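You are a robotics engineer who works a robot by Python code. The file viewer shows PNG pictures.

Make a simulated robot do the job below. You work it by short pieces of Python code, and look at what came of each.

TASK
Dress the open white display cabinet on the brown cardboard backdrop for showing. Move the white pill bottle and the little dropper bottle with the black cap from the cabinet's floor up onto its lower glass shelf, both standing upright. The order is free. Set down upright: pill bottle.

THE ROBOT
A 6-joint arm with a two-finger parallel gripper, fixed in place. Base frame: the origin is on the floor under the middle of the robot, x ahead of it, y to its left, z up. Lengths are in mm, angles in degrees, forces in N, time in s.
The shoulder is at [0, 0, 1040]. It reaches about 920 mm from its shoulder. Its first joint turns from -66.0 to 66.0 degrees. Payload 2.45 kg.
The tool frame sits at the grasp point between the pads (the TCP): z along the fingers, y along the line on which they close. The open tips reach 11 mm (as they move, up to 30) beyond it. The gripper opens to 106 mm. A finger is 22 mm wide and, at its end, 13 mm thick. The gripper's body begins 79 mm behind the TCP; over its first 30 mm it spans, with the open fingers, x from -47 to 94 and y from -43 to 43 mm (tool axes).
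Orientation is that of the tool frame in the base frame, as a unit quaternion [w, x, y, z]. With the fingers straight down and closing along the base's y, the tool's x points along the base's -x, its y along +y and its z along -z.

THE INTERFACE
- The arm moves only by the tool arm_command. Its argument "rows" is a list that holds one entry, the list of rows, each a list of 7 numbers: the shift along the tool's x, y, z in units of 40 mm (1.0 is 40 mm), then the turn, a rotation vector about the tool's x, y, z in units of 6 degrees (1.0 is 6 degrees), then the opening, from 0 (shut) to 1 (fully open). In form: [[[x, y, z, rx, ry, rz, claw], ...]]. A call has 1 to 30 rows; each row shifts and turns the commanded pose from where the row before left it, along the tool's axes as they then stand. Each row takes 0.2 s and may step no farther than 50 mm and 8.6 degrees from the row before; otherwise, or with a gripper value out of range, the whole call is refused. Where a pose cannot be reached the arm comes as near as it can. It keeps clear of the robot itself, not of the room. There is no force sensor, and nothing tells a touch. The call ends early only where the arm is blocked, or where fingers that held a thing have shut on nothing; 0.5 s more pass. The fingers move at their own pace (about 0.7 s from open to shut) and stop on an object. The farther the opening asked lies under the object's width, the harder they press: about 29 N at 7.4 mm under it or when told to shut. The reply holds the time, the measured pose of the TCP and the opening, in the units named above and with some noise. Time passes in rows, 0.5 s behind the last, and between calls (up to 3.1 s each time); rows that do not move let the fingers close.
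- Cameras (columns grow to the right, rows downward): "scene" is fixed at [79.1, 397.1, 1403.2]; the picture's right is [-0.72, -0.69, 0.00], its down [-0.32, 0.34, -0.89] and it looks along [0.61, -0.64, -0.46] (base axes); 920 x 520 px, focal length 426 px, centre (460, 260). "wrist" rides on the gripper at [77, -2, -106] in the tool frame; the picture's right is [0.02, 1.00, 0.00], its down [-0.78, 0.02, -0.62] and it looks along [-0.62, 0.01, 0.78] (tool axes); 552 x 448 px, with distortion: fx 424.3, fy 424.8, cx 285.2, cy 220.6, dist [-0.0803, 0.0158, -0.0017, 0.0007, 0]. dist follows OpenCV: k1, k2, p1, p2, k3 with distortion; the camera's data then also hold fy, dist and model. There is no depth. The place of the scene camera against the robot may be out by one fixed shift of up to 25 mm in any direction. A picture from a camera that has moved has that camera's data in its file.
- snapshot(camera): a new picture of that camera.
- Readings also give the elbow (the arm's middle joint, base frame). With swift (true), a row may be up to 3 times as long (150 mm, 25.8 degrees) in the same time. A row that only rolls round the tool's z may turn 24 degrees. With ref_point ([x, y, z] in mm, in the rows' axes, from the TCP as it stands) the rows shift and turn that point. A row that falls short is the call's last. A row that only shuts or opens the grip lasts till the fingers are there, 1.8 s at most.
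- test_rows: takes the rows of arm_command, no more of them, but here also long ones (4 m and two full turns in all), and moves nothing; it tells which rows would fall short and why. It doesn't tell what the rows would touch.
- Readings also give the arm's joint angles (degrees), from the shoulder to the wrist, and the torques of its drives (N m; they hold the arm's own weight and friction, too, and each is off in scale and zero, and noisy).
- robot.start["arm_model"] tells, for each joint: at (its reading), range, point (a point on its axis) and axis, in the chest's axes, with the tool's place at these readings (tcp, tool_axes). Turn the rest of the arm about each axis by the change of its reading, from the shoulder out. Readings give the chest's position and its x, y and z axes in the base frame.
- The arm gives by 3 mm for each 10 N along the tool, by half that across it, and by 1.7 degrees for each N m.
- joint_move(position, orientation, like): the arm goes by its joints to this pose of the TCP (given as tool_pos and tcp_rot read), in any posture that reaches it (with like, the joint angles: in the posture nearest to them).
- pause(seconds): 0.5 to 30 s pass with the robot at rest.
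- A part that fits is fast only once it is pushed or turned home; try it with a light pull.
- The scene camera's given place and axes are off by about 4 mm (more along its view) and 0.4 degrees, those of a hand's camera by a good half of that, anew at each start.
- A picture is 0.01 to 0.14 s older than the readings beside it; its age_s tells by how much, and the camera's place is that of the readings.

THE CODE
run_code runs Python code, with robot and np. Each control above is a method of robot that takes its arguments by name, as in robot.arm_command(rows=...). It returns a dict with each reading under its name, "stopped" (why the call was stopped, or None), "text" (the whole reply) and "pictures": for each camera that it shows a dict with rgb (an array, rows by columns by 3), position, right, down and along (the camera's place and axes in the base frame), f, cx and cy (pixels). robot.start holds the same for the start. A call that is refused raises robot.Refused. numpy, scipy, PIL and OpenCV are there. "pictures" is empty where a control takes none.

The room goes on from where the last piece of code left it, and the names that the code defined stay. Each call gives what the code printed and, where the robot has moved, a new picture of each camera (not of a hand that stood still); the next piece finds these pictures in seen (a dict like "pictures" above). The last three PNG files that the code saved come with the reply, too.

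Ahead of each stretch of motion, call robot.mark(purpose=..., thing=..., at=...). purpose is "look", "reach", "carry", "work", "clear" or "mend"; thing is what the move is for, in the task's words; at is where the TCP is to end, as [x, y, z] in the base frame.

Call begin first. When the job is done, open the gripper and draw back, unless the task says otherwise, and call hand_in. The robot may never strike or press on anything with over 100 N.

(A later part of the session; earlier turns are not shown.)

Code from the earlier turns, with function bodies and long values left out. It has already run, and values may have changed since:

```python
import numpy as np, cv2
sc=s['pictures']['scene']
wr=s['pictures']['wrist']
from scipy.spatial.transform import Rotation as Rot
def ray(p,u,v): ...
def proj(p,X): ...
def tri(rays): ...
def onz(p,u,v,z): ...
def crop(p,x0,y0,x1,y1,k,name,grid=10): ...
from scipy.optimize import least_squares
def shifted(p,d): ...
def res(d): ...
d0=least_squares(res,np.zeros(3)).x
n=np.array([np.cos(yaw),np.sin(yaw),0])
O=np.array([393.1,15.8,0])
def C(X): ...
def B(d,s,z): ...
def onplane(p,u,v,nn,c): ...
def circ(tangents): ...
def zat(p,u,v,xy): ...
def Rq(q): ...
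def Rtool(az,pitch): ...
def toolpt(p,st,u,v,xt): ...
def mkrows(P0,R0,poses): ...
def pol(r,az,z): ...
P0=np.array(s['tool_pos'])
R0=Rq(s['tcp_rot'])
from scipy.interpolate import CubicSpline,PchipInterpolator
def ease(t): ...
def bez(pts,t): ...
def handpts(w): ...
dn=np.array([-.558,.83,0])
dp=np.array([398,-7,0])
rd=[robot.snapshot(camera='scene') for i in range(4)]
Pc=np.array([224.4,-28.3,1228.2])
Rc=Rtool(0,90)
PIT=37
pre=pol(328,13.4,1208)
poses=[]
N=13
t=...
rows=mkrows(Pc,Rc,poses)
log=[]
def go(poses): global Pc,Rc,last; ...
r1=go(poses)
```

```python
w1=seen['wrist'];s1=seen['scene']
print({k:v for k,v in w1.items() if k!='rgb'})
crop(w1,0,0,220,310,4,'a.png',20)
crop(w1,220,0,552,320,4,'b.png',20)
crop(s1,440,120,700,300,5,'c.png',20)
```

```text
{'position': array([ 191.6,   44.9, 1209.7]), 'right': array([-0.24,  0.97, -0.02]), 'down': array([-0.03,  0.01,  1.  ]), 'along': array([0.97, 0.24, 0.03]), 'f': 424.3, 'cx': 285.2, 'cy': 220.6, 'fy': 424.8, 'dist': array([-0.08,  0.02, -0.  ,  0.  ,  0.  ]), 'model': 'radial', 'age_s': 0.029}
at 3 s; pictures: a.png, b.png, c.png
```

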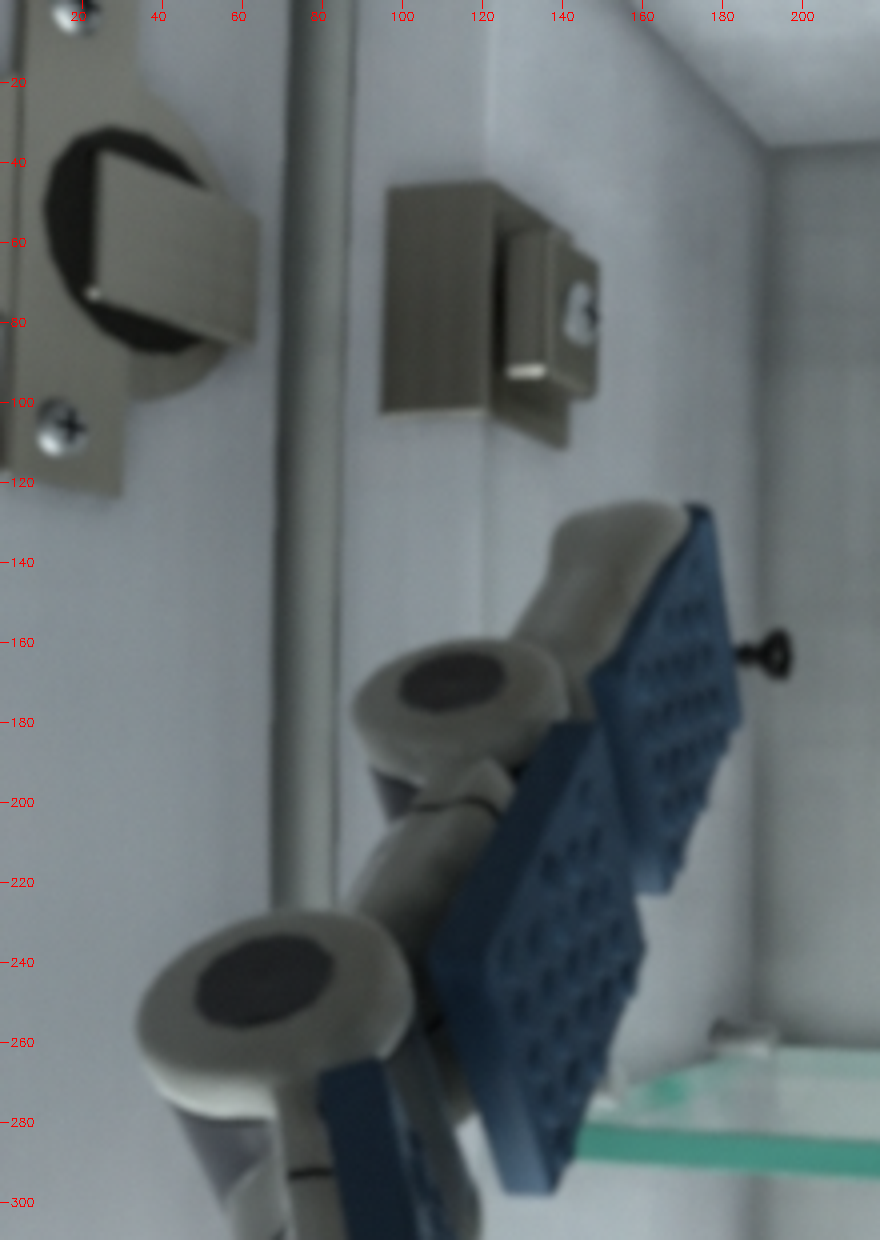

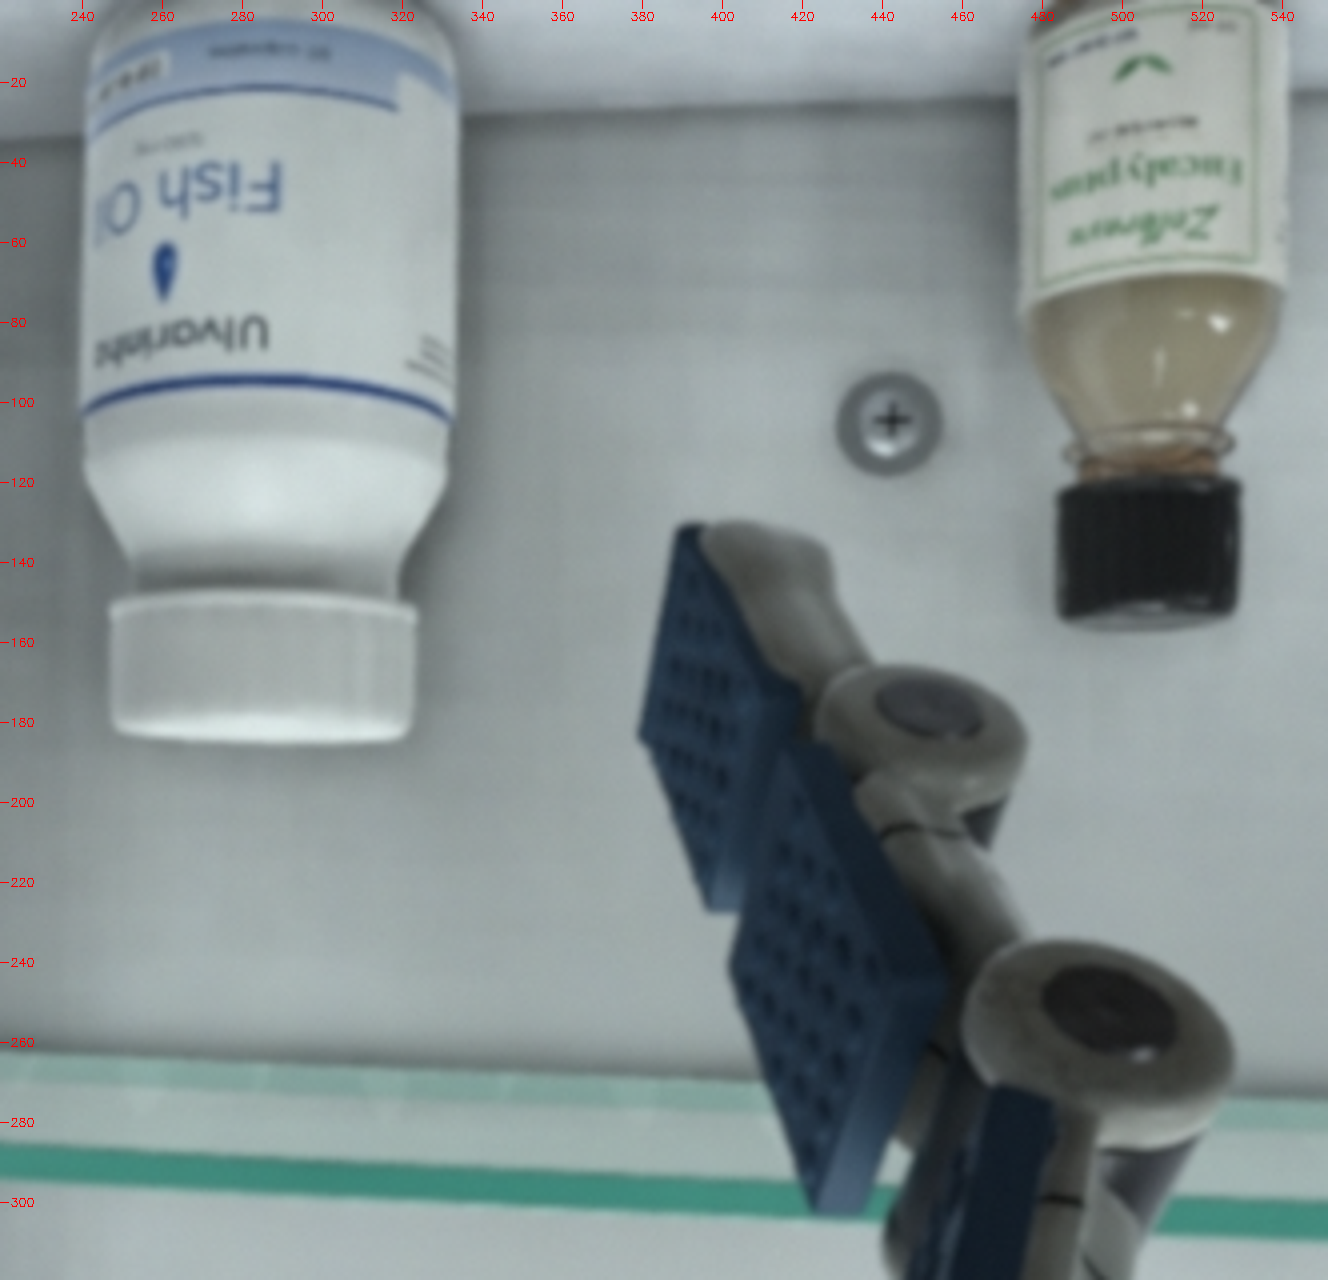

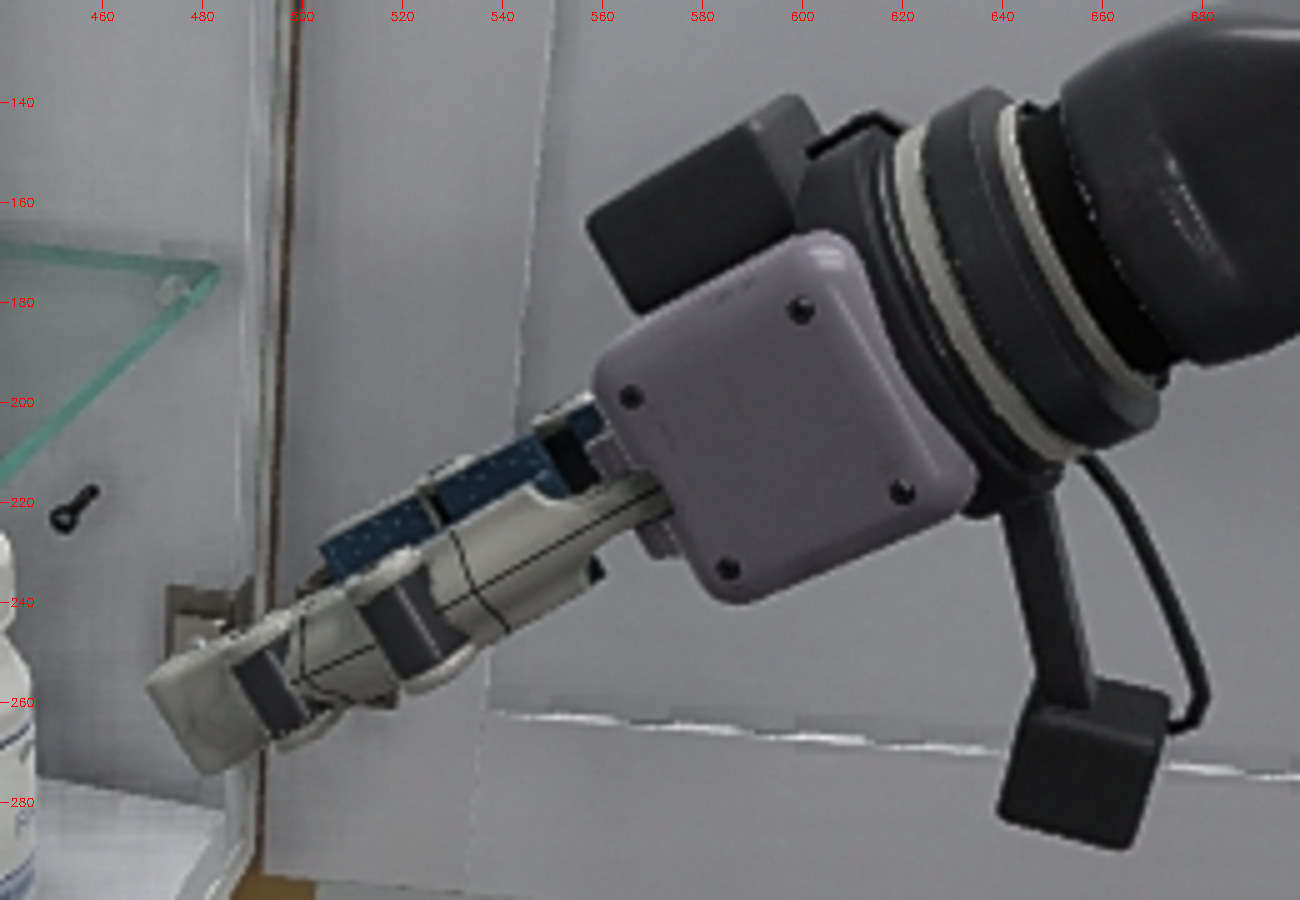

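```python
for nme,u,v,x in [('Ljoint',112.5,170,13),('Ljoint out',88,179,13),('Lmid',65.5,244.5,13),('Lmid out',34,255,13),('Rjoint',452,176,13),('Rmid',497,252,13),('Ltip',177,126,11),('Ltip2',185,180,-11),('Lbase',153,168,11),('Lbase2',167,223,-11),('Rtip',388.5,131,11),('Rtip2',379,184,-11),('Rbase2',396,227,-11),('Rout',426,137,10)]:
    print(nme,toolpt(w1,r1,u,v,x))
G={'screwU':[(0,517.6,227.6),(1,285.5,344),(2,17,106)],'screwL':[(0,515.1,257.8),(1,285.5,292),(2,21,1)],
'plate':[(0,478.9,249.5),(1,353,336),(2,147.5,78)],'backcorner':[(1,363,339),(2,191,36)],
'platecorner':[(1,321,321.5),(2,96,46)],'platecorner2':[(1,323.5,351.5),(2,94.5,103)],'drop':[(1,426.5,326),(2,260.5,66.5)],
'screwhead':[(0,452.3,223),(2,195,163)],'pilltop':[(0,424,229.5),(2,285,184)],'droptop':[(0,374.5,291.5),(2,506,154)],
'floorcorner':[(0,484.3,282),(1,334.5,280.5)],'panel':[(0,539,262),(1,260.5,263.5)]}
def res(d):
    q=shifted(sc,d);cams=[q,wr,w1];r=[]
    for k,obs in G.items():
        X,rr=tri([ray(cams[i],u,v) for i,u,v in obs]);r+=list(np.ravel(rr))
    return np.array(r)
d1=least_squares(res,d0).x;print(d1)
S=shifted(sc,d1);cams=[S,wr,w1]
for k,obs in G.items():
    X,rr=tri([ray(cams[i],u,v) for i,u,v in obs]);print(k,X,C(X),np.linalg.norm(rr,axis=1))
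r=least_squares(circ([(S,403.7,270),(S,446.8,268),(S,405.3,297),(S,447.2,293),(wr,402.5,315),(wr,415,359),(wr,483,345),(wr,465,300),(w1,240.5,35),(w1,239.5,100),(w1,334.5,35),(w1,333,100)]),[418,97,25]);print(r.x,r.fun,C([*r.x[:2],0]));pill=r.x
r=least_squares(circ([(S,362.7,334),(S,395,330),(S,365,358),(S,396.8,354),(w1,474.5,20),(w1,474,70),(w1,542,20),(w1,541.5,68)]),[372,202,15]);print(r.x,r.fun,C([*r.x[:2],0]));drop=r.x
# shelf front top edge: intersect the two sight planes
def plane(p,a,b):
    o,da=ray(p,*a);_,db=ray(p,*b);return o,np.cross(da,db)
o,nn=plane(S,(341,302),(483.5,172.5))
for uv in [(145,280.5),(225,286),(400,295.5),(545,301.5)]:
    o2,d2=ray(w1,*uv);print('shelf',C(o2+d2*((o-o2)@nn)/(d2@nn)))
o,nn=plane(S,(331,226.5),(426.5,166.5))
for uv in [(225,262.5),(400,269),(545,274)]:
    o2,d2=ray(w1,*uv);print('shelf back',C(o2+d2*((o-o2)@nn)/(d2@nn)))
for uv in [(225,34),(340,28.5),(470,23.5)]: print('floor back',C(onz(w1,*uv,1100.7)))
```

```text
Ljoint [ 13.   -49.38  -2.79]
Ljoint out [ 13.   -54.81  -7.71]
Lmid [ 13.   -49.99 -35.11]
Lmid out [ 13.   -55.79 -38.88]
Rjoint [13.   49.35 -2.01]
Rmid [ 13.    50.04 -34.72]
Ltip [ 11.   -37.58  30.05]
Ltip2 [-11.   -37.19  29.21]
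Lbase [ 11.   -39.02   1.89]
Lbase2 [-11.   -38.3    3.05]
Rtip [11.   36.97 29.93]
Rtip2 [-11.    36.98  29.34]
Rbase2 [-11.    38.3    3.43]
Rout [10.   50.23 28.2 ]
[  1.06   2.89 -13.23]
screwU [ 380.18  -22.45 1169.32] [ -27.36  -29.69 1169.32] [0.48 1.34 1.7 ]
screwL [ 380.42  -22.32 1125.18] [ -27.09  -29.67 1125.18] [0.23 1.77 1.94]
plate [ 402.29   27.3  1147.35] [  13.08    6.76 1147.35] [0.33 2.03 1.92]
backcorner [ 472.16   49.94 1098.16] [  86.11   -0.97 1098.16] [0.34 0.34]
platecorner [ 401.9     4.23 1134.3 ] [   3.34  -14.15 1134.3 ] [1.31 1.31]
platecorner2 [ 400.89    4.34 1161.19] [   2.46  -13.64 1161.19] [1.46 1.46]
drop [ 401.5    82.78 1137.73] [  34.92   57.77 1137.73] [0.82 0.82]
screwhead [ 424.7    52.91 1185.64] [  43.96   21.05 1185.64] [0.12 0.12]
pilltop [ 421.01  102.59 1194.68] [  60.8    67.93 1194.68] [0.84 0.84]
droptop [ 373.78  208.67 1178.37] [  60.8   184.05 1178.37] [0.27 0.27]
floorcorner [ 399.78   16.66 1094.64] [   6.45   -1.93 1094.64] [1.09 1.09]
panel [ 354.39  -41.55 1120.81] [ -58.69  -36.65 1120.81] [0.14 0.14]
[422.53 102.2   26.06] [-0.24  0.01  0.12 -0.    0.43 -0.28 -0.44 -0.01  0.06 -0.19  0.39  0.15] [62.03 66.96  0.  ]
[374.12 208.71  16.04] [-0.55  0.    0.28 -0.3   0.07  0.2   0.25  0.04] [ 61.13 183.95   0.  ]
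shelf [  13.69    8.56 1244.85]
shelf [  13.4    48.82 1245.2 ]
shelf [  13.2   126.91 1245.51]
shelf [  13.15  186.21 1245.65]
shelf back [  89.82   24.05 1244.51]
shelf back [  90.4   134.03 1244.25]
shelf back [  90.32  217.77 1244.39]
floor back [  81.21   24.02 1100.7 ]
floor back [  82.38   95.39 1100.7 ]
floor back [  81.99  170.09 1100.7 ]
at 3 s; pictures: none, as the robot has not moved
```

```python
poseL=[(np.array([224.4,-28.3,1228.0]),Rtool(0,90)),(np.array([319.3,76.3,1208.0]),Rtool(13.4,37))]
Aw=Rtool(0,90).T@np.array([wr['right'],wr['down'],wr['along']]).T
Aw1=Rtool(13.4,37).T@np.array([w1['right'],w1['down'],w1['along']]).T
print(np.degrees(Rot.from_matrix(Aw.T@Aw1).as_rotvec()))
Aw=Rot.from_matrix((Aw+Aw1)/2).as_matrix()
def mkcam(base,pos,A):
    q=dict(base);q['position']=pos;q['right'],q['down'],q['along']=A.T;return q
def getcams(x,poseL):
    As=Rot.from_rotvec(np.radians(x[3:6])).as_matrix()@np.array([sc['right'],sc['down'],sc['along']]).T
    cs=[mkcam(sc,sc['position']+x[:3],As)]
    for P,R in poseL:
        cs.append(mkcam(wr,P+R@(np.array([77,-2,-106.])+x[6:9]),R@Rot.from_rotvec(np.radians(x[9:12])).as_matrix()@Aw))
    return cs
def px(x0,y0,k,X,Y): return (x0+X/k-.5,y0+Y/k-.5)
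# body screws (tool -x/+x, far/near)
scr0=[px(590,60,5,*p) for p in[(222,181),(417,200),(189,364),(376,391)]]
scr1=[px(440,120,5,*p) for p in[(801,310),(902,492),(631,397),(728,568)]]
keys=list(G)
tanP=[(0,403.7,270),(0,446.8,268),(0,405.3,297),(0,447.2,293),(1,402.5,315),(1,415,359),(1,483,345),(1,465,300),(2,240.5,35),(2,239.5,100),(2,334.5,35),(2,333,100)]
tanD=[(0,362.7,334),(0,395,330),(0,365,358),(0,396.8,354),(2,474.5,20),(2,474,70),(2,542,20),(2,541.5,68)]
def resB(x,show=False):
    pl=[(P+x[27+6*i:30+6*i],Rot.from_rotvec(np.radians(x[30+6*i:33+6*i])).as_matrix()@R) for i,(P,R) in enumerate(poseL)]
    cs=getcams(x,pl);r=[];pts={}
    for k in keys:
        X,_=tri([ray(cs[i],u,v) for i,u,v in G[k]]);pts[k]=X
        e=np.ravel([proj(cs[i],X)[0]-(u,v) for i,u,v in G[k]]);r+=list(e/(1.5 if k in('screwL','plate') else .8))
        if show: print(k,X,C(X),e)
    a,yy,z1,z2=x[12:16]
    T=np.array([[-a,yy,z1],[a,yy,z1],[-a,yy,z2],[a,yy,z2]])
    for (P,R),ob in zip(pl,[scr0,scr1]): r+=list(np.ravel(proj(cs[0],T@R.T+P)-ob)/.4)
    hw,h0,t0,h1,t1=x[16:21]
    P,R=pl[0];T=np.array([[hw,-h0,t0],[-hw,-h0,t0],[hw,h0,t0],[-hw,h0,t0]])@R.T+P
    r+=list(np.ravel(proj(cs[1],T)-[(117,146),(130,202),(449,152),(434,206)])/1.2)
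    r+=list(np.ravel(proj(cs[0],T[:2])-[(669.7,216.8),(650.5,212.2)])/.7)
    P,R=pl[1];T=np.array([[hw,-h1,t1],[-hw,-h1,t1],[hw,h1,t1],[-hw,h1,t1]])@R.T+P
    r+=list(np.ravel(proj(cs[2],T)-[(177,126),(185,180),(388.5,131),(379,184)])/1.2)
    r+=list(np.array(circ([(cs[i],u,v) for i,u,v in tanP])(x[21:24]))/.5)
    r+=list(np.array(circ([(cs[i],u,v) for i,u,v in tanD])(x[24:27]))/.5)
    r+=[(hw-11)/.7,(h0-53)/.6,(h1-36)/.6,(t0-11)/2,(yy-42)/2.,(pts['floorcorner'][2]-pts['backcorner'][2])/1.]
    r+=list(x[:3]/14)+list(x[3:6]/.35)+list(x[6:9]/2.2)+list(x[9:12]/.22)
    for i in range(len(poseL)): r+=list(x[27+6*i:30+6*i]/.7)+list(x[30+6*i:33+6*i]/.15)
    return np.array(r)
x0=np.r_[d1,np.zeros(9),18,42,-125,-90,11,53,11,36,27,pill,drop,np.zeros(12)]
rb=least_squares(resB,x0,diff_step=None);xb=rb.x;print(xb,2*rb.cost,len(rb.fun));resB(xb,True)
print('sd',np.sqrt(np.diag(np.linalg.inv(rb.jac.T@rb.jac)))[:27])
print(C([*xb[21:23],0]),C([*xb[24:26],0]))
```

```text
[ 0.06 -0.03 -0.15]
[  -3.39   12.5    -4.49   -0.05    0.14   -0.02   -0.41    1.19   -3.64
   -0.03    0.1     0.06   16.85   40.32 -124.46  -92.8    10.96   53.44
   10.1    36.52   24.2   426.4   103.54   26.66  376.61  213.02   16.49
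    0.55    0.45   -0.09    0.02   -0.05   -0.03   -0.54   -0.48    0.11
   -0.05    0.07    0.03] 42.567154442204206 140
screwU [ 382.25  -23.52 1171.99] [ -25.9   -31.51 1171.99] [-0.26  0.24  0.21 -0.39 -1.17  1.17]
screwL [ 382.45  -23.33 1126.96] [ -25.65  -31.42 1126.96] [-0.05 -0.06  0.34  0.17 -0.82 -0.61]
plate [ 405.46   27.03 1149.18] [  15.86    5.23 1149.18] [ 0.01  0.37  0.99  0.8  -1.81 -0.35]
backcorner [ 478.42   50.45 1097.68] [  92.04   -3.05 1097.68] [-0.68 -0.47  0.9   0.79]
platecorner [ 404.87    3.59 1135.82] [   5.79  -15.94 1135.82] [-0.03 -0.03  0.05  0.05]
platecorner2 [ 403.56    3.68 1163.41] [   4.62  -15.32 1163.41] [ 0.25  0.2  -0.4  -0.31]
drop [ 407.12   84.36 1138.  ] [  40.69   56.93 1138.  ] [ 0.07  0.03 -0.08 -0.06]
screwhead [ 429.52   52.38 1187.75] [  48.14   18.6  1187.75] [-0.05  0.27 -0.28  0.57]
pilltop [ 425.59  103.62 1197.14] [  65.4    67.01 1197.14] [ 0.11 -0.56  0.52 -1.04]
droptop [ 376.61  212.9  1180.64] [  65.11  186.77 1180.64] [ 0.02 -0.08  0.07 -0.11]
floorcorner [ 402.27   17.09 1096.52] [   8.9    -2.55 1096.52] [0.21 0.33 0.01 0.67]
panel [ 355.41  -41.59 1123.97] [ -57.78  -37.1  1123.97] [-0.3  -0.47  0.   -1.08]
sd [2.62 3.15 2.24 0.21 0.16 0.24 0.64 0.53 1.06 0.17 0.17 0.13 0.2  1.36
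 1.13 1.04 0.17 0.39 1.16 0.32 1.31 1.97 0.95 0.26 1.7  1.61 0.23]
[66.11 66.61  0.  ] [ 65.15 186.87   0.  ]
at 3 s; pictures: none, as the robot has not moved
```

```python
def line(P1,R1,w,N,w0=None):
    out=[];dr=Rot.from_matrix(R1@Rc.T).as_rotvec()
    for i in range(1,N+1):
        t=ease(i/N);out.append((Pc+(P1-Pc)*t,Rot.from_rotvec(dr*t).as_matrix()@Rc,w if w0 is None else w0+(w-w0)*t))
    return out
g1=pol(423,13.65,1144)
r2=go(line(g1,Rtool(13.65,PIT),.68,9))
```

```text
t: 5.1
tool_pos: [411.5, 99.5, 1144.3]
tcp_rot: [0.443, -0.107, 0.889, 0.053]
width: 72.0
joint angles: [-13.4, -27.2, 0.0, 97.3, 0.6, 37.0, -0.7]
joint torques: [0.92, -5.1, -0.46, -9.76, 0.18, -1.17, -0.09]
elbow: [-138.3, -33.2, 1315.1]
joints allow a turn about the tool's z of: [170.0, -170.0]
chest position: [-0.2, 0.3, 1041.0]
chest axes: [[1.0, 0.0, 0.0], [0.0, 1.0, 0.0], [0.0, 0.0, 1.0]] 
cmd [ 411.05   99.82 1144.  ] stopped None
at 5 s; pictures: scene, wrist
```

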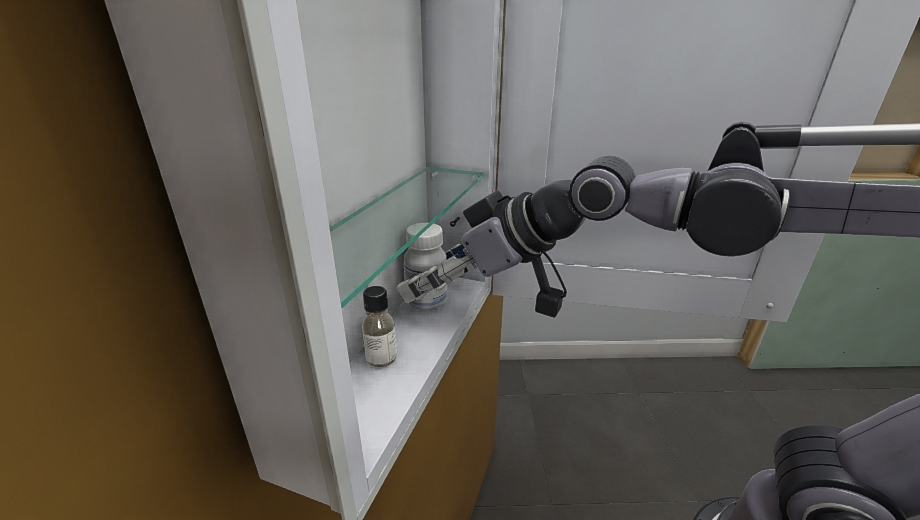

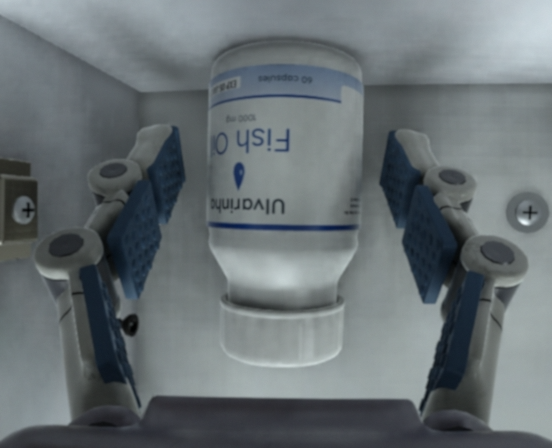

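```python
w2=seen['wrist'];s2=seen['scene']
poseL.append((np.array([411.3,99.8,1144.1]),Rtool(13.6,37)))
cs=getcams(xb,poseL)
def edges(p,v,u0,u1):
    g=p['rgb'][v-2:v+3].astype(float).mean((0,2));d=np.abs(np.gradient(g));i=u0+np.argmax(d[u0:u1]);a,b,c=d[i-1:i+2];return i+.5*(a-c)/(a-2*b+c)
for v in (80,100,200,226,240): print(v,edges(w2,v,200,214),edges(w2,v,352,370))
crop(w2,180,20,400,380,3,'a.png',20)
crop(s2,380,170,600,330,5,'b.png',20)
crop(w2,0,60,170,350,4,'c.png',20)
for k in ['plate','backcorner','drop','screwhead']:
    X,_=tri([ray(cs[i],u,v) for i,u,v in G[k]]);print(k,proj(cs[3],X))
```

```text
80 212.15591397849462 361.87751004016064
100 207.84459459459458 363.2046153846154
200 210.1711409395973 358.44
226 210.95238095238096 357.7748091603053
240 208.03082191780823 357.6622807017544
plate [[ 23.92 206.72]]
backcorner [[139.73  92.39]]
drop [[235.66 173.5 ]]
screwhead [[131.92 323.97]]
at 5 s; pictures: a.png, b.png, c.png
```

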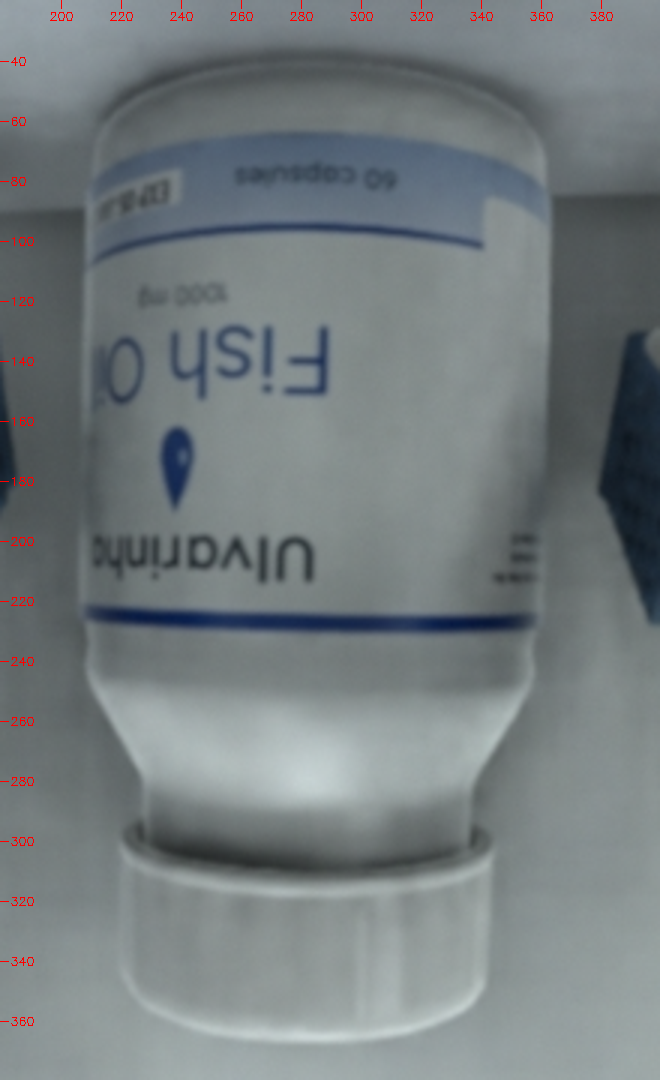

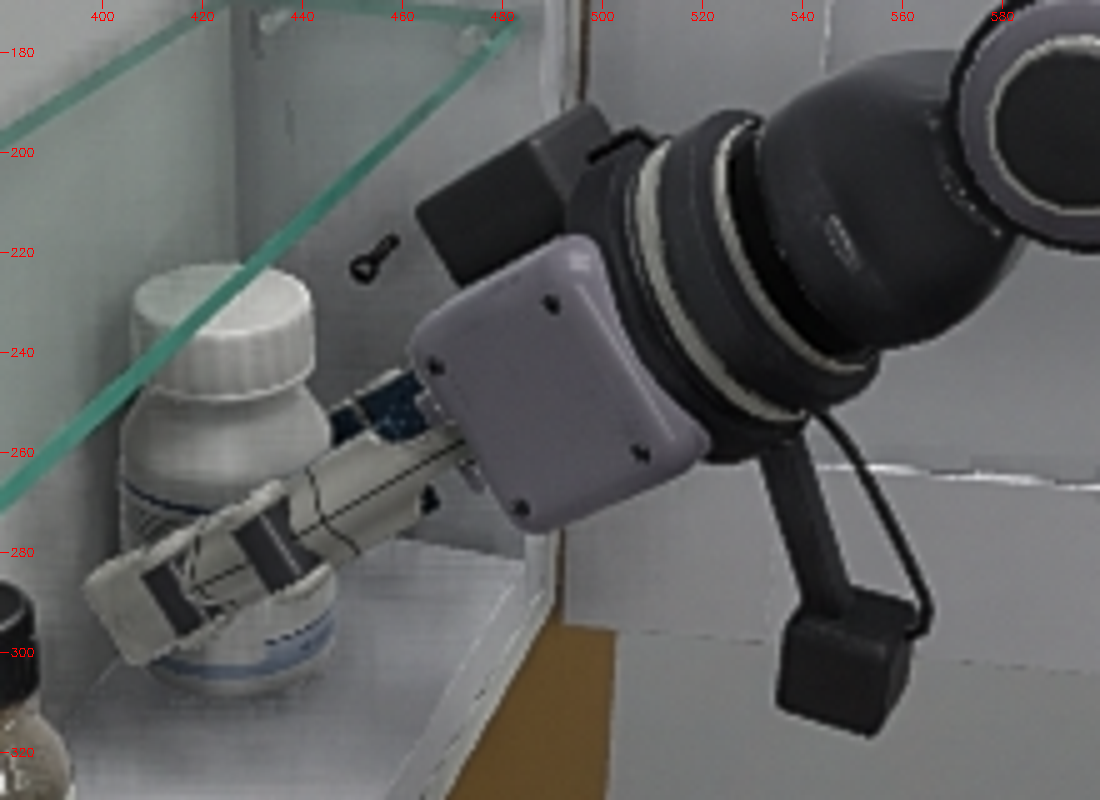

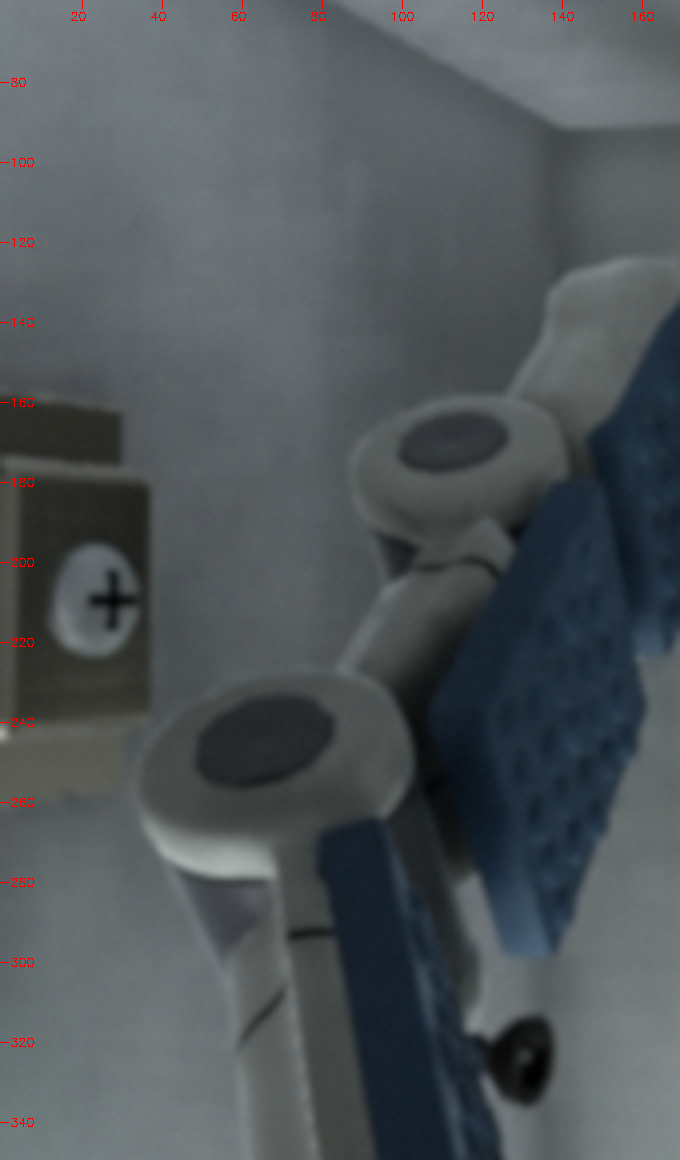

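```python
G['plate']=[(0,479.3,249.7),(1,354,337),(2,147.5,78),(3,27.5,209.5)]
G['backcorner'].append((3,139,92));G['drop'].append((3,238.3,173));G['screwhead'].append((3,131,324.5))
G['backscrew']=[(2,442.3,104.3),(3,528.5,212)]
tanP+=[(3,207.8,100),(3,363.2,100),(3,206.3,200),(3,360,200)]
scr2=[px(380,170,5,*p) for p in[(551,304),(642,453),(436,366),(521,508)]]
keys=list(G)
def resC(x,show=False):
    r=list(resB(x,show))
    pl=[(P+x[27+6*i:30+6*i],Rot.from_rotvec(np.radians(x[30+6*i:33+6*i])).as_matrix()@R) for i,(P,R) in enumerate(poseL)]
    cs=getcams(x,pl);a,yy,z1,z2=x[12:16]
    T=np.array([[-a,yy,z1],[a,yy,z1],[-a,yy,z2],[a,yy,z2]]);P,R=pl[2]
    r+=list(np.ravel(proj(cs[0],T@R.T+P)-scr2)/.4)
    return (np.array(r),cs) if show else np.array(r)
rb=least_squares(resC,np.r_[xb[:39],np.zeros(6)]);xc=rb.x;print(xc,2*rb.cost);_,cs=resC(xc,True)
S=cs[0];pill=xc[21:24];drop=xc[24:27]
print('pill',pill,np.hypot(*pill[:2]),C([*pill[:2],0]),'drop',drop,np.hypot(*drop[:2]),C([*drop[:2],0]))
o,nn=plane(S,(341,302),(483.5,172.5))
for uv in [(145,280.5),(225,286),(400,295.5),(545,301.5)]:
    o2,d2=ray(cs[2],*uv);print('shelf',C(o2+d2*((o-o2)@nn)/(d2@nn)))
o,nn=plane(S,(331,226.5),(426.5,166.5))
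for uv in [(225,262.5),(400,269),(545,274)]:
    o2,d2=ray(cs[2],*uv);print('shelf back',C(o2+d2*((o-o2)@nn)/(d2@nn)))
# wrist picture is upside down: the shelf top is the lower edge there
o,nn=plane(S,(341,302),(483.5,172.5))
for uv in [(145,288.5),(225,294),(400,303.5),(545,309.5)]:
    o2,d2=ray(cs[2],*uv);print('shelf TOP',C(o2+d2*((o-o2)@nn)/(d2@nn)))
o,nn=plane(S,(331,226.5),(426.5,166.5))
for uv in [(225,269.5),(400,276.5),(545,281)]:
    o2,d2=ray(cs[2],*uv);print('shelf back TOP',C(o2+d2*((o-o2)@nn)/(d2@nn)))
o,nn=plane(S,(342,307.5),(483.5,176))
for uv in [(145,280.5),(225,286),(400,295.5),(545,301.5)]:
    o2,d2=ray(cs[2],*uv);print('shelf BOTTOM',C(o2+d2*((o-o2)@nn)/(d2@nn)))
for uv in [(160,91),(200,89.5),(380,84),(450,82),(540,81)]: print('floor',C(onplane(cs[3],*uv,n,93)))
print(w2['rgb'][74:98,[160,200,380,450,540]].mean(2).round().T)
```

```text
[  -4.48   13.06   -3.95   -0.03    0.09    0.03   -0.26    1.06   -3.49
   -0.07    0.03    0.03   16.97   38.99 -124.73  -92.84   10.97   53.44
   10.11   36.52   24.22  426.63  103.73   26.72  377.01  213.22   16.53
    0.48    0.52   -0.04    0.     -0.02   -0.07   -0.58   -0.29    0.06
   -0.07   -0.02   -0.06    0.11   -0.26   -0.01    0.03    0.07    0.15] 50.02941284249258
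screwU [ 382.26  -23.4  1172.12] [ -25.84  -31.4  1172.12] [-0.26  0.29  0.23 -0.34 -1.26  1.24]
screwL [ 382.48  -23.19 1127.09] [ -25.56  -31.3  1127.09] [-0.05 -0.06  0.38  0.21 -0.91 -0.68]
plate [ 404.99   27.6  1149.75] [  15.66    5.94 1149.75] [-0.27  0.11  0.75 -0.09 -0.99  0.21 -1.59  0.02]
backcorner [ 478.19   50.4  1098.01] [  91.81   -3.   1098.01] [-0.84 -0.53  0.73  0.42  0.61  0.71]
platecorner [ 404.82    3.73 1136.03] [   5.8   -15.79 1136.03] [ 0.  0. -0. -0.]
platecorner2 [ 403.53    3.81 1163.57] [   4.65  -15.2  1163.57] [ 0.28  0.22 -0.45 -0.34]
drop [ 407.34   84.64 1138.07] [  41.01   57.09 1138.07] [ 0.15  0.11  0.21 -0.19 -0.69  0.01]
screwhead [ 429.69   52.39 1187.98] [  48.31   18.54 1187.98] [ 0.01  0.22 -0.47  0.6   0.54 -0.26]
pilltop [ 425.79  103.78 1197.33] [  65.65   67.07 1197.33] [ 0.11 -0.57  0.53 -1.05]
droptop [ 376.86  213.14 1180.65] [  65.43  186.88 1180.65] [ 0.01 -0.11  0.11 -0.16]
floorcorner [ 402.4    17.25 1096.56] [   9.09   -2.46 1096.56] [0.21 0.33 0.01 0.67]
panel [ 355.39  -41.47 1124.09] [ -57.75  -36.98 1124.09] [-0.3  -0.47  0.   -1.08]
backscrew [ 410.85  195.92 1148.01] [  89.48  157.33 1148.01] [-0.18  0.15  0.31 -0.21]
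pill [426.63 103.73  26.72] 439.059834522832 [66.4  66.69  0.  ] drop [377.01 213.22  16.53] 433.12763748398777 [ 65.6  186.89   0.  ]
shelf [  17.52    5.53 1248.97]
shelf [  17.18   47.21 1249.37]
shelf [  16.86  128.01 1249.77]
shelf [  16.73  189.32 1249.97]
shelf back [  95.98   21.67 1248.61]
shelf back [  96.39  135.36 1248.45]
shelf back [  96.16  221.8  1248.68]
shelf TOP [  14.24    7.29 1252.29]
shelf TOP [  14.04   48.26 1252.54]
shelf TOP [  13.93  127.84 1252.73]
shelf TOP [  13.9   188.31 1252.83]
shelf back TOP [  90.2    23.59 1252.44]
shelf back TOP [  90.58  134.93 1252.3 ]
shelf back TOP [  90.92  219.8  1252.15]
shelf BOTTOM [  13.8     7.53 1248.27]
shelf BOTTOM [  13.5    48.4  1248.67]
shelf BOTTOM [  13.26  127.66 1249.07]
shelf BOTTOM [  13.18  187.83 1249.28]
floor [  93.      6.17 1097.33]
floor [  93.     24.8  1097.46]
floor [  93.    100.72 1097.61]
floor [  93.    127.98 1097.35]
floor [  93.    162.08 1097.37]
[[104. 107. 109. 110. 111. 113. 114. 116. 118. 118. 118. 118. 118. 118.
  118. 116. 112. 101.  92.  87.  87.  88.  89.  91.]
 [ 99. 100. 100.  99.  99.  98.  99.  98.  99. 100. 100. 101.  99.  98.
   95.  86.  75.  69.  70.  70.  71.  73.  74.  77.]
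 [115. 113. 109. 109. 108. 107. 104. 102. 100.  97.  88.  77.  71.  70.
   71.  71.  74.  74.  76.  77.  78.  79.  81.  82.]
 [146. 145. 146. 145. 142. 138. 138. 135. 131. 120. 106.  98.  97.  99.
  100. 100. 101. 103. 105. 107. 110. 111. 111. 113.]
 [168. 166. 162. 157. 155. 151. 148. 144. 135. 119. 107. 104. 105. 108.
  110. 111. 112. 115. 117. 122. 125. 127. 128. 129.]]
at 5 s; pictures: none, as the robot has not moved
```

```python
r3=go([(Pc,Rc,.40)])
```

```text
t: 5.9
tool_pos: [411.6, 99.4, 1144.5]
tcp_rot: [0.443, -0.107, 0.889, 0.053]
width: 51.6
joint angles: [-13.3, -27.2, 0.0, 97.3, 0.7, 37.0, -0.8]
joint torques: [0.22, -5.42, -0.37, -9.18, 0.14, -1.16, -0.03]
elbow: [-138.3, -33.2, 1315.1]
joints allow a turn about the tool's z of: [170.0, -170.0]
chest position: [-0.2, 0.3, 1041.0]
chest axes: [[1.0, 0.0, 0.0], [0.0, 1.0, 0.0], [0.0, 0.0, 1.0]] 
cmd [ 411.05   99.82 1144.  ] stopped None
at 6 s; pictures: scene, wrist
```

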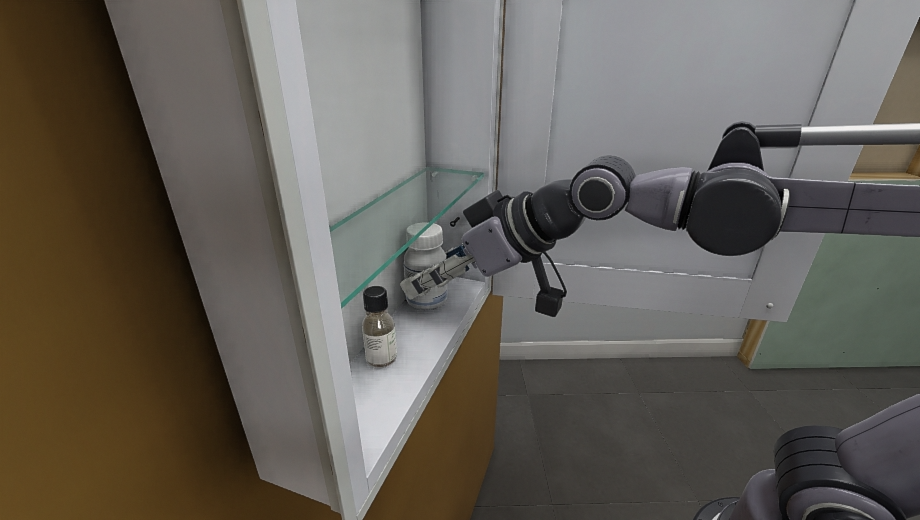

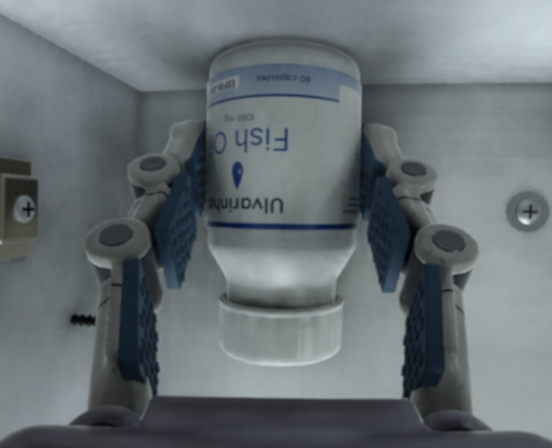

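```python
w3=seen['wrist']
def path(way,N,pit=None):
    # way: rows of (r, az, z, opening); smooth, eased by arc length; the hand stays radial
    W=np.array(way,float);X=np.array([pol(*w[:3]) for w in W])
    u=np.r_[0,np.cumsum(np.linalg.norm(np.diff(X,axis=0),axis=1))];f=PchipInterpolator(u/u[-1],W)
    tt=np.linspace(0,1,1001);v=np.minimum(1,np.minimum(tt,1-tt)/.22);sN=np.cumsum(v);sN/=sN[-1]
    out=[]
    for i in range(1,N+1):
        r_,a_,z_,w_=f(np.interp(i/N,tt,sN));out.append((pol(r_,a_,z_),Rtool(a_,PIT),float(w_)))
    return out
def clearance(poses,ahead,rad,lo,hi):
    m=[];prev=Pc
    for P,R,w in poses:
        for t in(.25,.5,.75,1):
            Q=prev+(P-prev)*t;c=C(Q+ahead*np.r_[Q[:2]/np.linalg.norm(Q[:2]),0])
            dd=max(0,14-(c[0]+rad));dz=max(0,1248-(c[2]+hi),(c[2]-lo)-1252.5);m.append(np.hypot(dd,dz))
        prev=P
    return np.array(m).reshape(-1,4).min(1)
way=[(423,13.65,1144,.4),(416,13.7,1154,.4),(372,14.2,1165,.4),(336,14.8,1181,.4),(326,15.2,1215,.4),(325,15.9,1290,.4),(337,16.3,1317,.4),(372,16.5,1321,.4),(402,16.5,1313,.4),(407,16.5,1304,.4)]
ps=path(way,20);print(clearance(ps,16,26.7,46.5,53.5))
robot.mark(purpose='carry',thing='white pill bottle',at=[float(x) for x in pol(407,16.5,1298.5)])
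r4=go(ps)
```

```text
[48.26 42.18 37.54 34.03 29.83 23.12 14.68 10.11 13.04 15.01 15.25 15.32
 13.42 12.13 18.85 21.35 18.02 13.36  7.34  5.  ]
t: 10.2
tool_pos: [390.6, 115.1, 1304.5]
tcp_rot: [0.441, -0.128, 0.886, 0.064]
width: 51.6
joint angles: [-16.3, -25.5, 0.0, 65.6, 0.4, 37.1, -0.4]
joint torques: [0.65, -4.13, -0.43, -9.26, 0.14, -1.31, -0.05]
elbow: [-126.6, -37.8, 1321.1]
joints allow a turn about the tool's z of: [170.0, -170.0]
chest position: [-0.2, 0.3, 1041.0]
chest axes: [[1.0, 0.0, 0.0], [0.0, 1.0, 0.0], [0.0, 0.0, 1.0]] 
cmd [ 390.24  115.59 1304.  ] stopped None
at 10 s; pictures: scene, wrist
```

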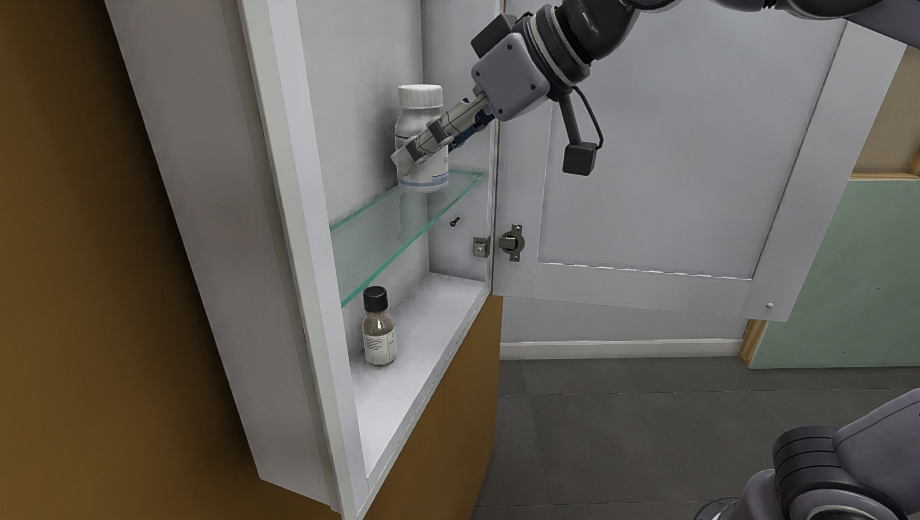

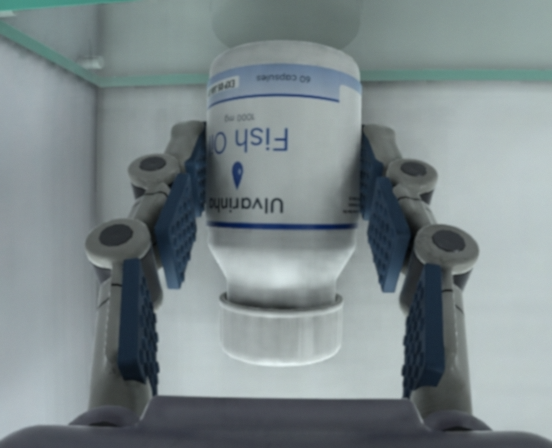

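```python
w4=seen['wrist'];s4=seen['scene']
W4=getcams(xc,[(Pc+[.3,-.3,.2],Rc)])[1]
print(w4['rgb'][74:92,[120,160,380,450,540]].mean(2).round().T)
for uv in [(120,86),(160,85),(380,81),(450,80.5),(540,80.5)]: print('back top',C(onplane(W4,*uv,n,90.5)))
crop(w4,0,0,400,120,3,'a.png',20)
crop(s4,370,70,500,260,5,'b.png',20)
print(C(onz(S,429.5,272.5,1097.5)))
```

```text
[[120. 119. 118. 117. 119. 119. 122. 122. 124. 125. 125. 120. 112. 107.
  108. 112. 114. 116.]
 [125. 124. 124. 122. 123. 122. 126. 125. 125. 124. 121. 118. 117. 119.
  125. 130. 131. 136.]
 [110. 110. 110. 111. 112. 110. 101.  89.  85.  88.  92.  97. 103. 107.
  113. 117. 123. 126.]
 [126. 127. 126. 125. 126. 127. 130. 132. 135. 138. 143. 146. 150. 154.
  158. 161. 165. 169.]
 [130. 131. 132. 131. 131. 131. 132. 135. 140. 146. 150. 155. 159. 161.
  166. 167. 171. 175.]]
back top [  90.5     8.16 1252.53]
back top [  90.5    27.94 1252.73]
back top [  90.5   126.69 1253.  ]
back top [  90.5   156.12 1252.93]
back top [  90.5   193.56 1252.81]
[  91.33   -0.63 1097.5 ]
at 10 s; pictures: a.png, b.png
```

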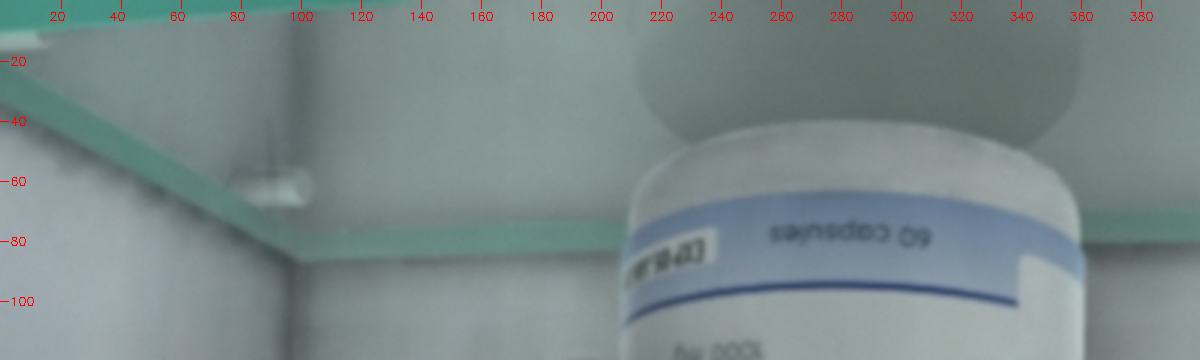

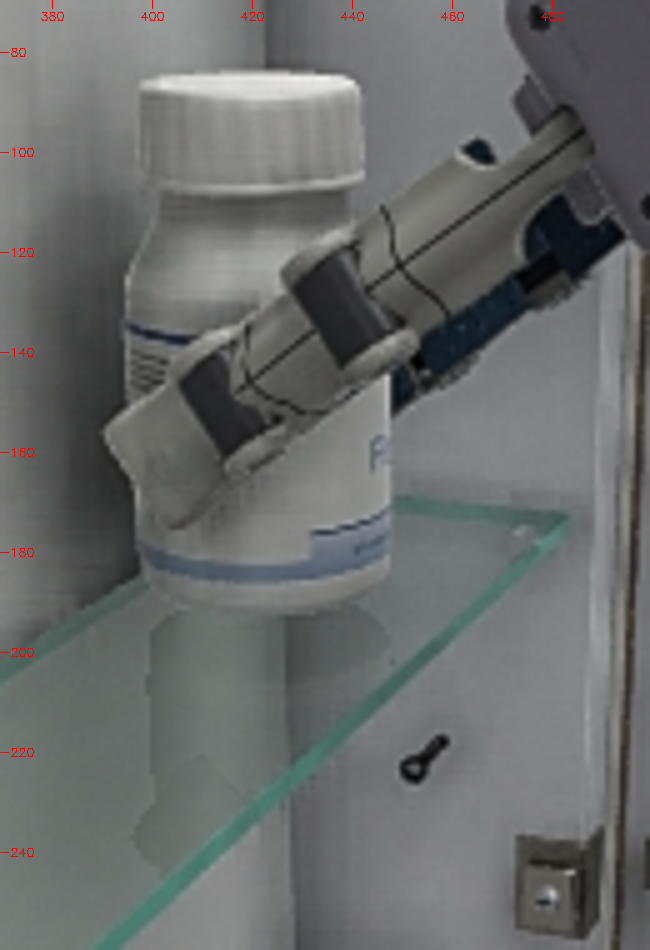

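```python
r5=go(line(pol(407,16.5,1298.2),Rc,.40,3))
w5=r5['pictures']['wrist'];crop(w5,0,0,400,120,3,'a.png',20)
```

```text
t: 10.9
tool_pos: [391.1, 114.8, 1300.1]
tcp_rot: [0.441, -0.128, 0.886, 0.064]
width: 51.6
joint angles: [-16.4, -26.1, 0.0, 66.3, 0.3, 37.1, -0.2]
joint torques: [-0.2, -5.36, -0.49, -8.16, 0.12, -1.06, 0.03]
elbow: [-132.8, -38.3, 1320.2]
joints allow a turn about the tool's z of: [170.0, -170.0]
chest position: [-0.2, 0.3, 1041.0]
chest axes: [[1.0, 0.0, 0.0], [0.0, 1.0, 0.0], [0.0, 0.0, 1.0]] 
cmd [ 390.24  115.59 1298.2 ] stopped None
Traceback (most recent call last):
  File "code18", line 3, in <module>
    w5=r5['pictures']['wrist'];crop(w5,0,0,400,120,3,'a.png',20)
       ~~~~~~~~~~~~~~^^^^^^^^^
KeyError: 'wrist'
at 11 s; pictures: scene, wrist
```

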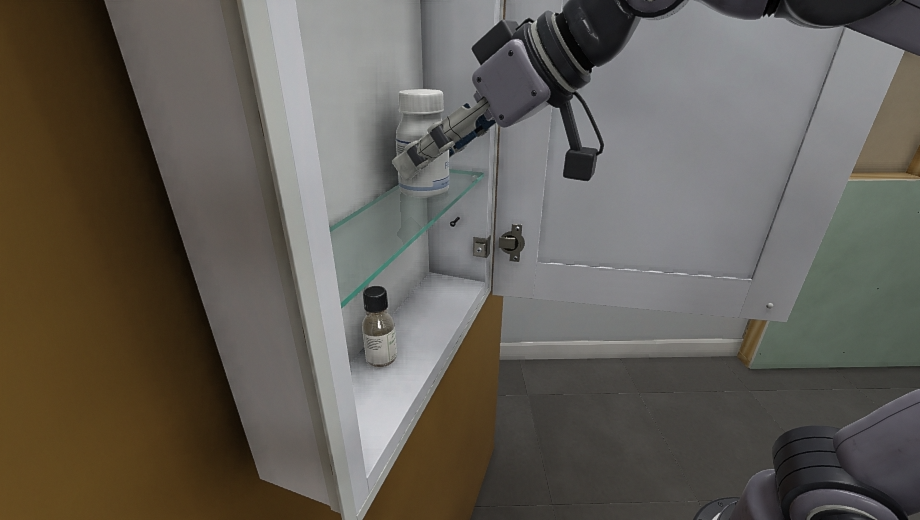

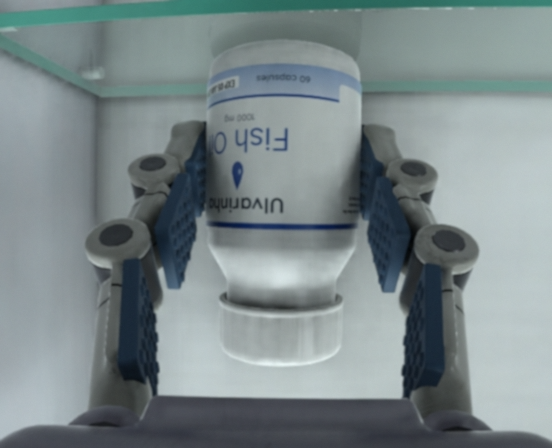

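```python
robot.mark(purpose='clear',thing='white pill bottle',at=[float(x) for x in pol(335,17.2,1303)])
ps=[(Pc,Rc,.68)]+path([(407,16.5,1298.2,.68),(385,16.5,1304,.68),(358,16.6,1306,.68),(335,17.2,1303,.68)],6)
r6=go(ps)
```

```text
t: 12.9
tool_pos: [319.8, 98.8, 1303.4]
tcp_rot: [0.442, -0.131, 0.885, 0.066]
width: 72.0
joint angles: [-17.3, -37.6, 0.0, 58.1, -0.4, 36.9, 0.7]
joint torques: [-0.04, -1.46, -0.59, -8.18, 0.09, -1.16, -0.04]
elbow: [-182.6, -54.7, 1286.1]
joints allow a turn about the tool's z of: [170.0, -170.0]
chest position: [-0.2, 0.3, 1041.0]
chest axes: [[1.0, 0.0, 0.0], [0.0, 1.0, 0.0], [0.0, 0.0, 1.0]] 
cmd [ 320.02   99.06 1303.  ] stopped None
at 13 s; pictures: scene, wrist
```

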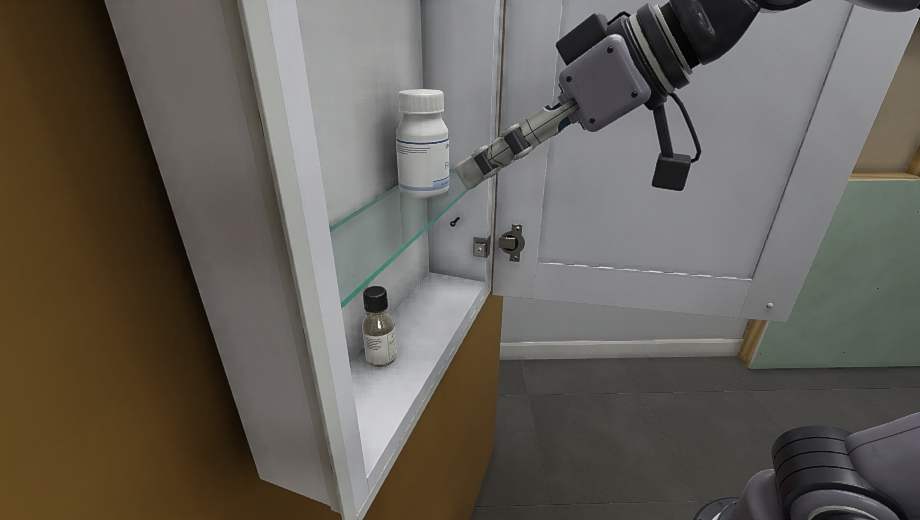

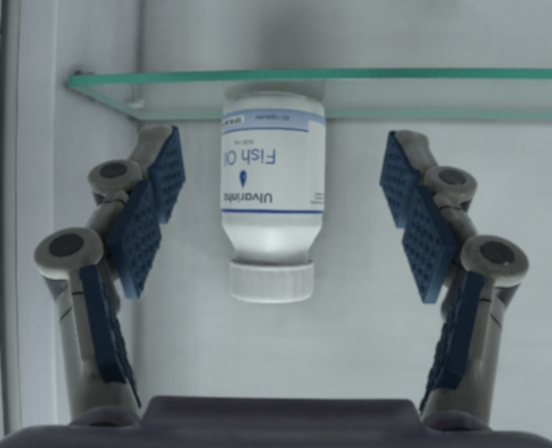

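```python
way=[(335,17.2,1303,.68),(332,20.5,1275,.64),(332,26,1230,.57),(345,29,1194,.52),(378,29.5,1166,.52),(418,29.55,1136,.52)]
ps=path(way,15)
def handclear(ps):
    out=[]
    for P,R,w in ps:
        h=w*53
        T=np.array([[x,sg*(h+20),z] for x in(-14,14) for sg in(-1,1) for z in np.linspace(-79,29,20)]+[[-47,sg*43,z] for sg in(-1,1) for z in(-79,-100,-130)])
        X=T@R.T+P;d=(X-O)@n;out.append(np.hypot(np.maximum(0,14-d),np.maximum(0,np.abs(X[:,2]-1250.3)-2.5)).min())
    return np.array(out)
hc=handclear(ps);print(hc)
assert hc.min()>8
robot.mark(purpose='reach',thing='little dropper bottle with the black cap',at=[float(x) for x in ps[-1][0]])
r7=go(ps)
```

```text
[32.35 29.95 25.64 15.63 16.1  24.44 35.91 44.77 50.22 46.25 29.92 18.83
 20.28 18.   17.67]
t: 16.4
tool_pos: [363.5, 206.5, 1136.0]
tcp_rot: [0.433, -0.229, 0.864, 0.115]
width: 55.2
joint angles: [-29.5, -28.2, 0.0, 98.7, 0.4, 36.8, -0.5]
joint torques: [0.61, -5.35, -0.44, -9.26, 0.17, -1.32, -0.04]
elbow: [-127.1, -74.3, 1314.3]
joints allow a turn about the tool's z of: [170.0, -170.0]
chest position: [-0.2, 0.3, 1041.0]
chest axes: [[1.0, 0.0, 0.0], [0.0, 1.0, 0.0], [0.0, 0.0, 1.0]] 
cmd [ 363.63  206.15 1136.  ] stopped None
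at 16 s; pictures: scene, wrist
```

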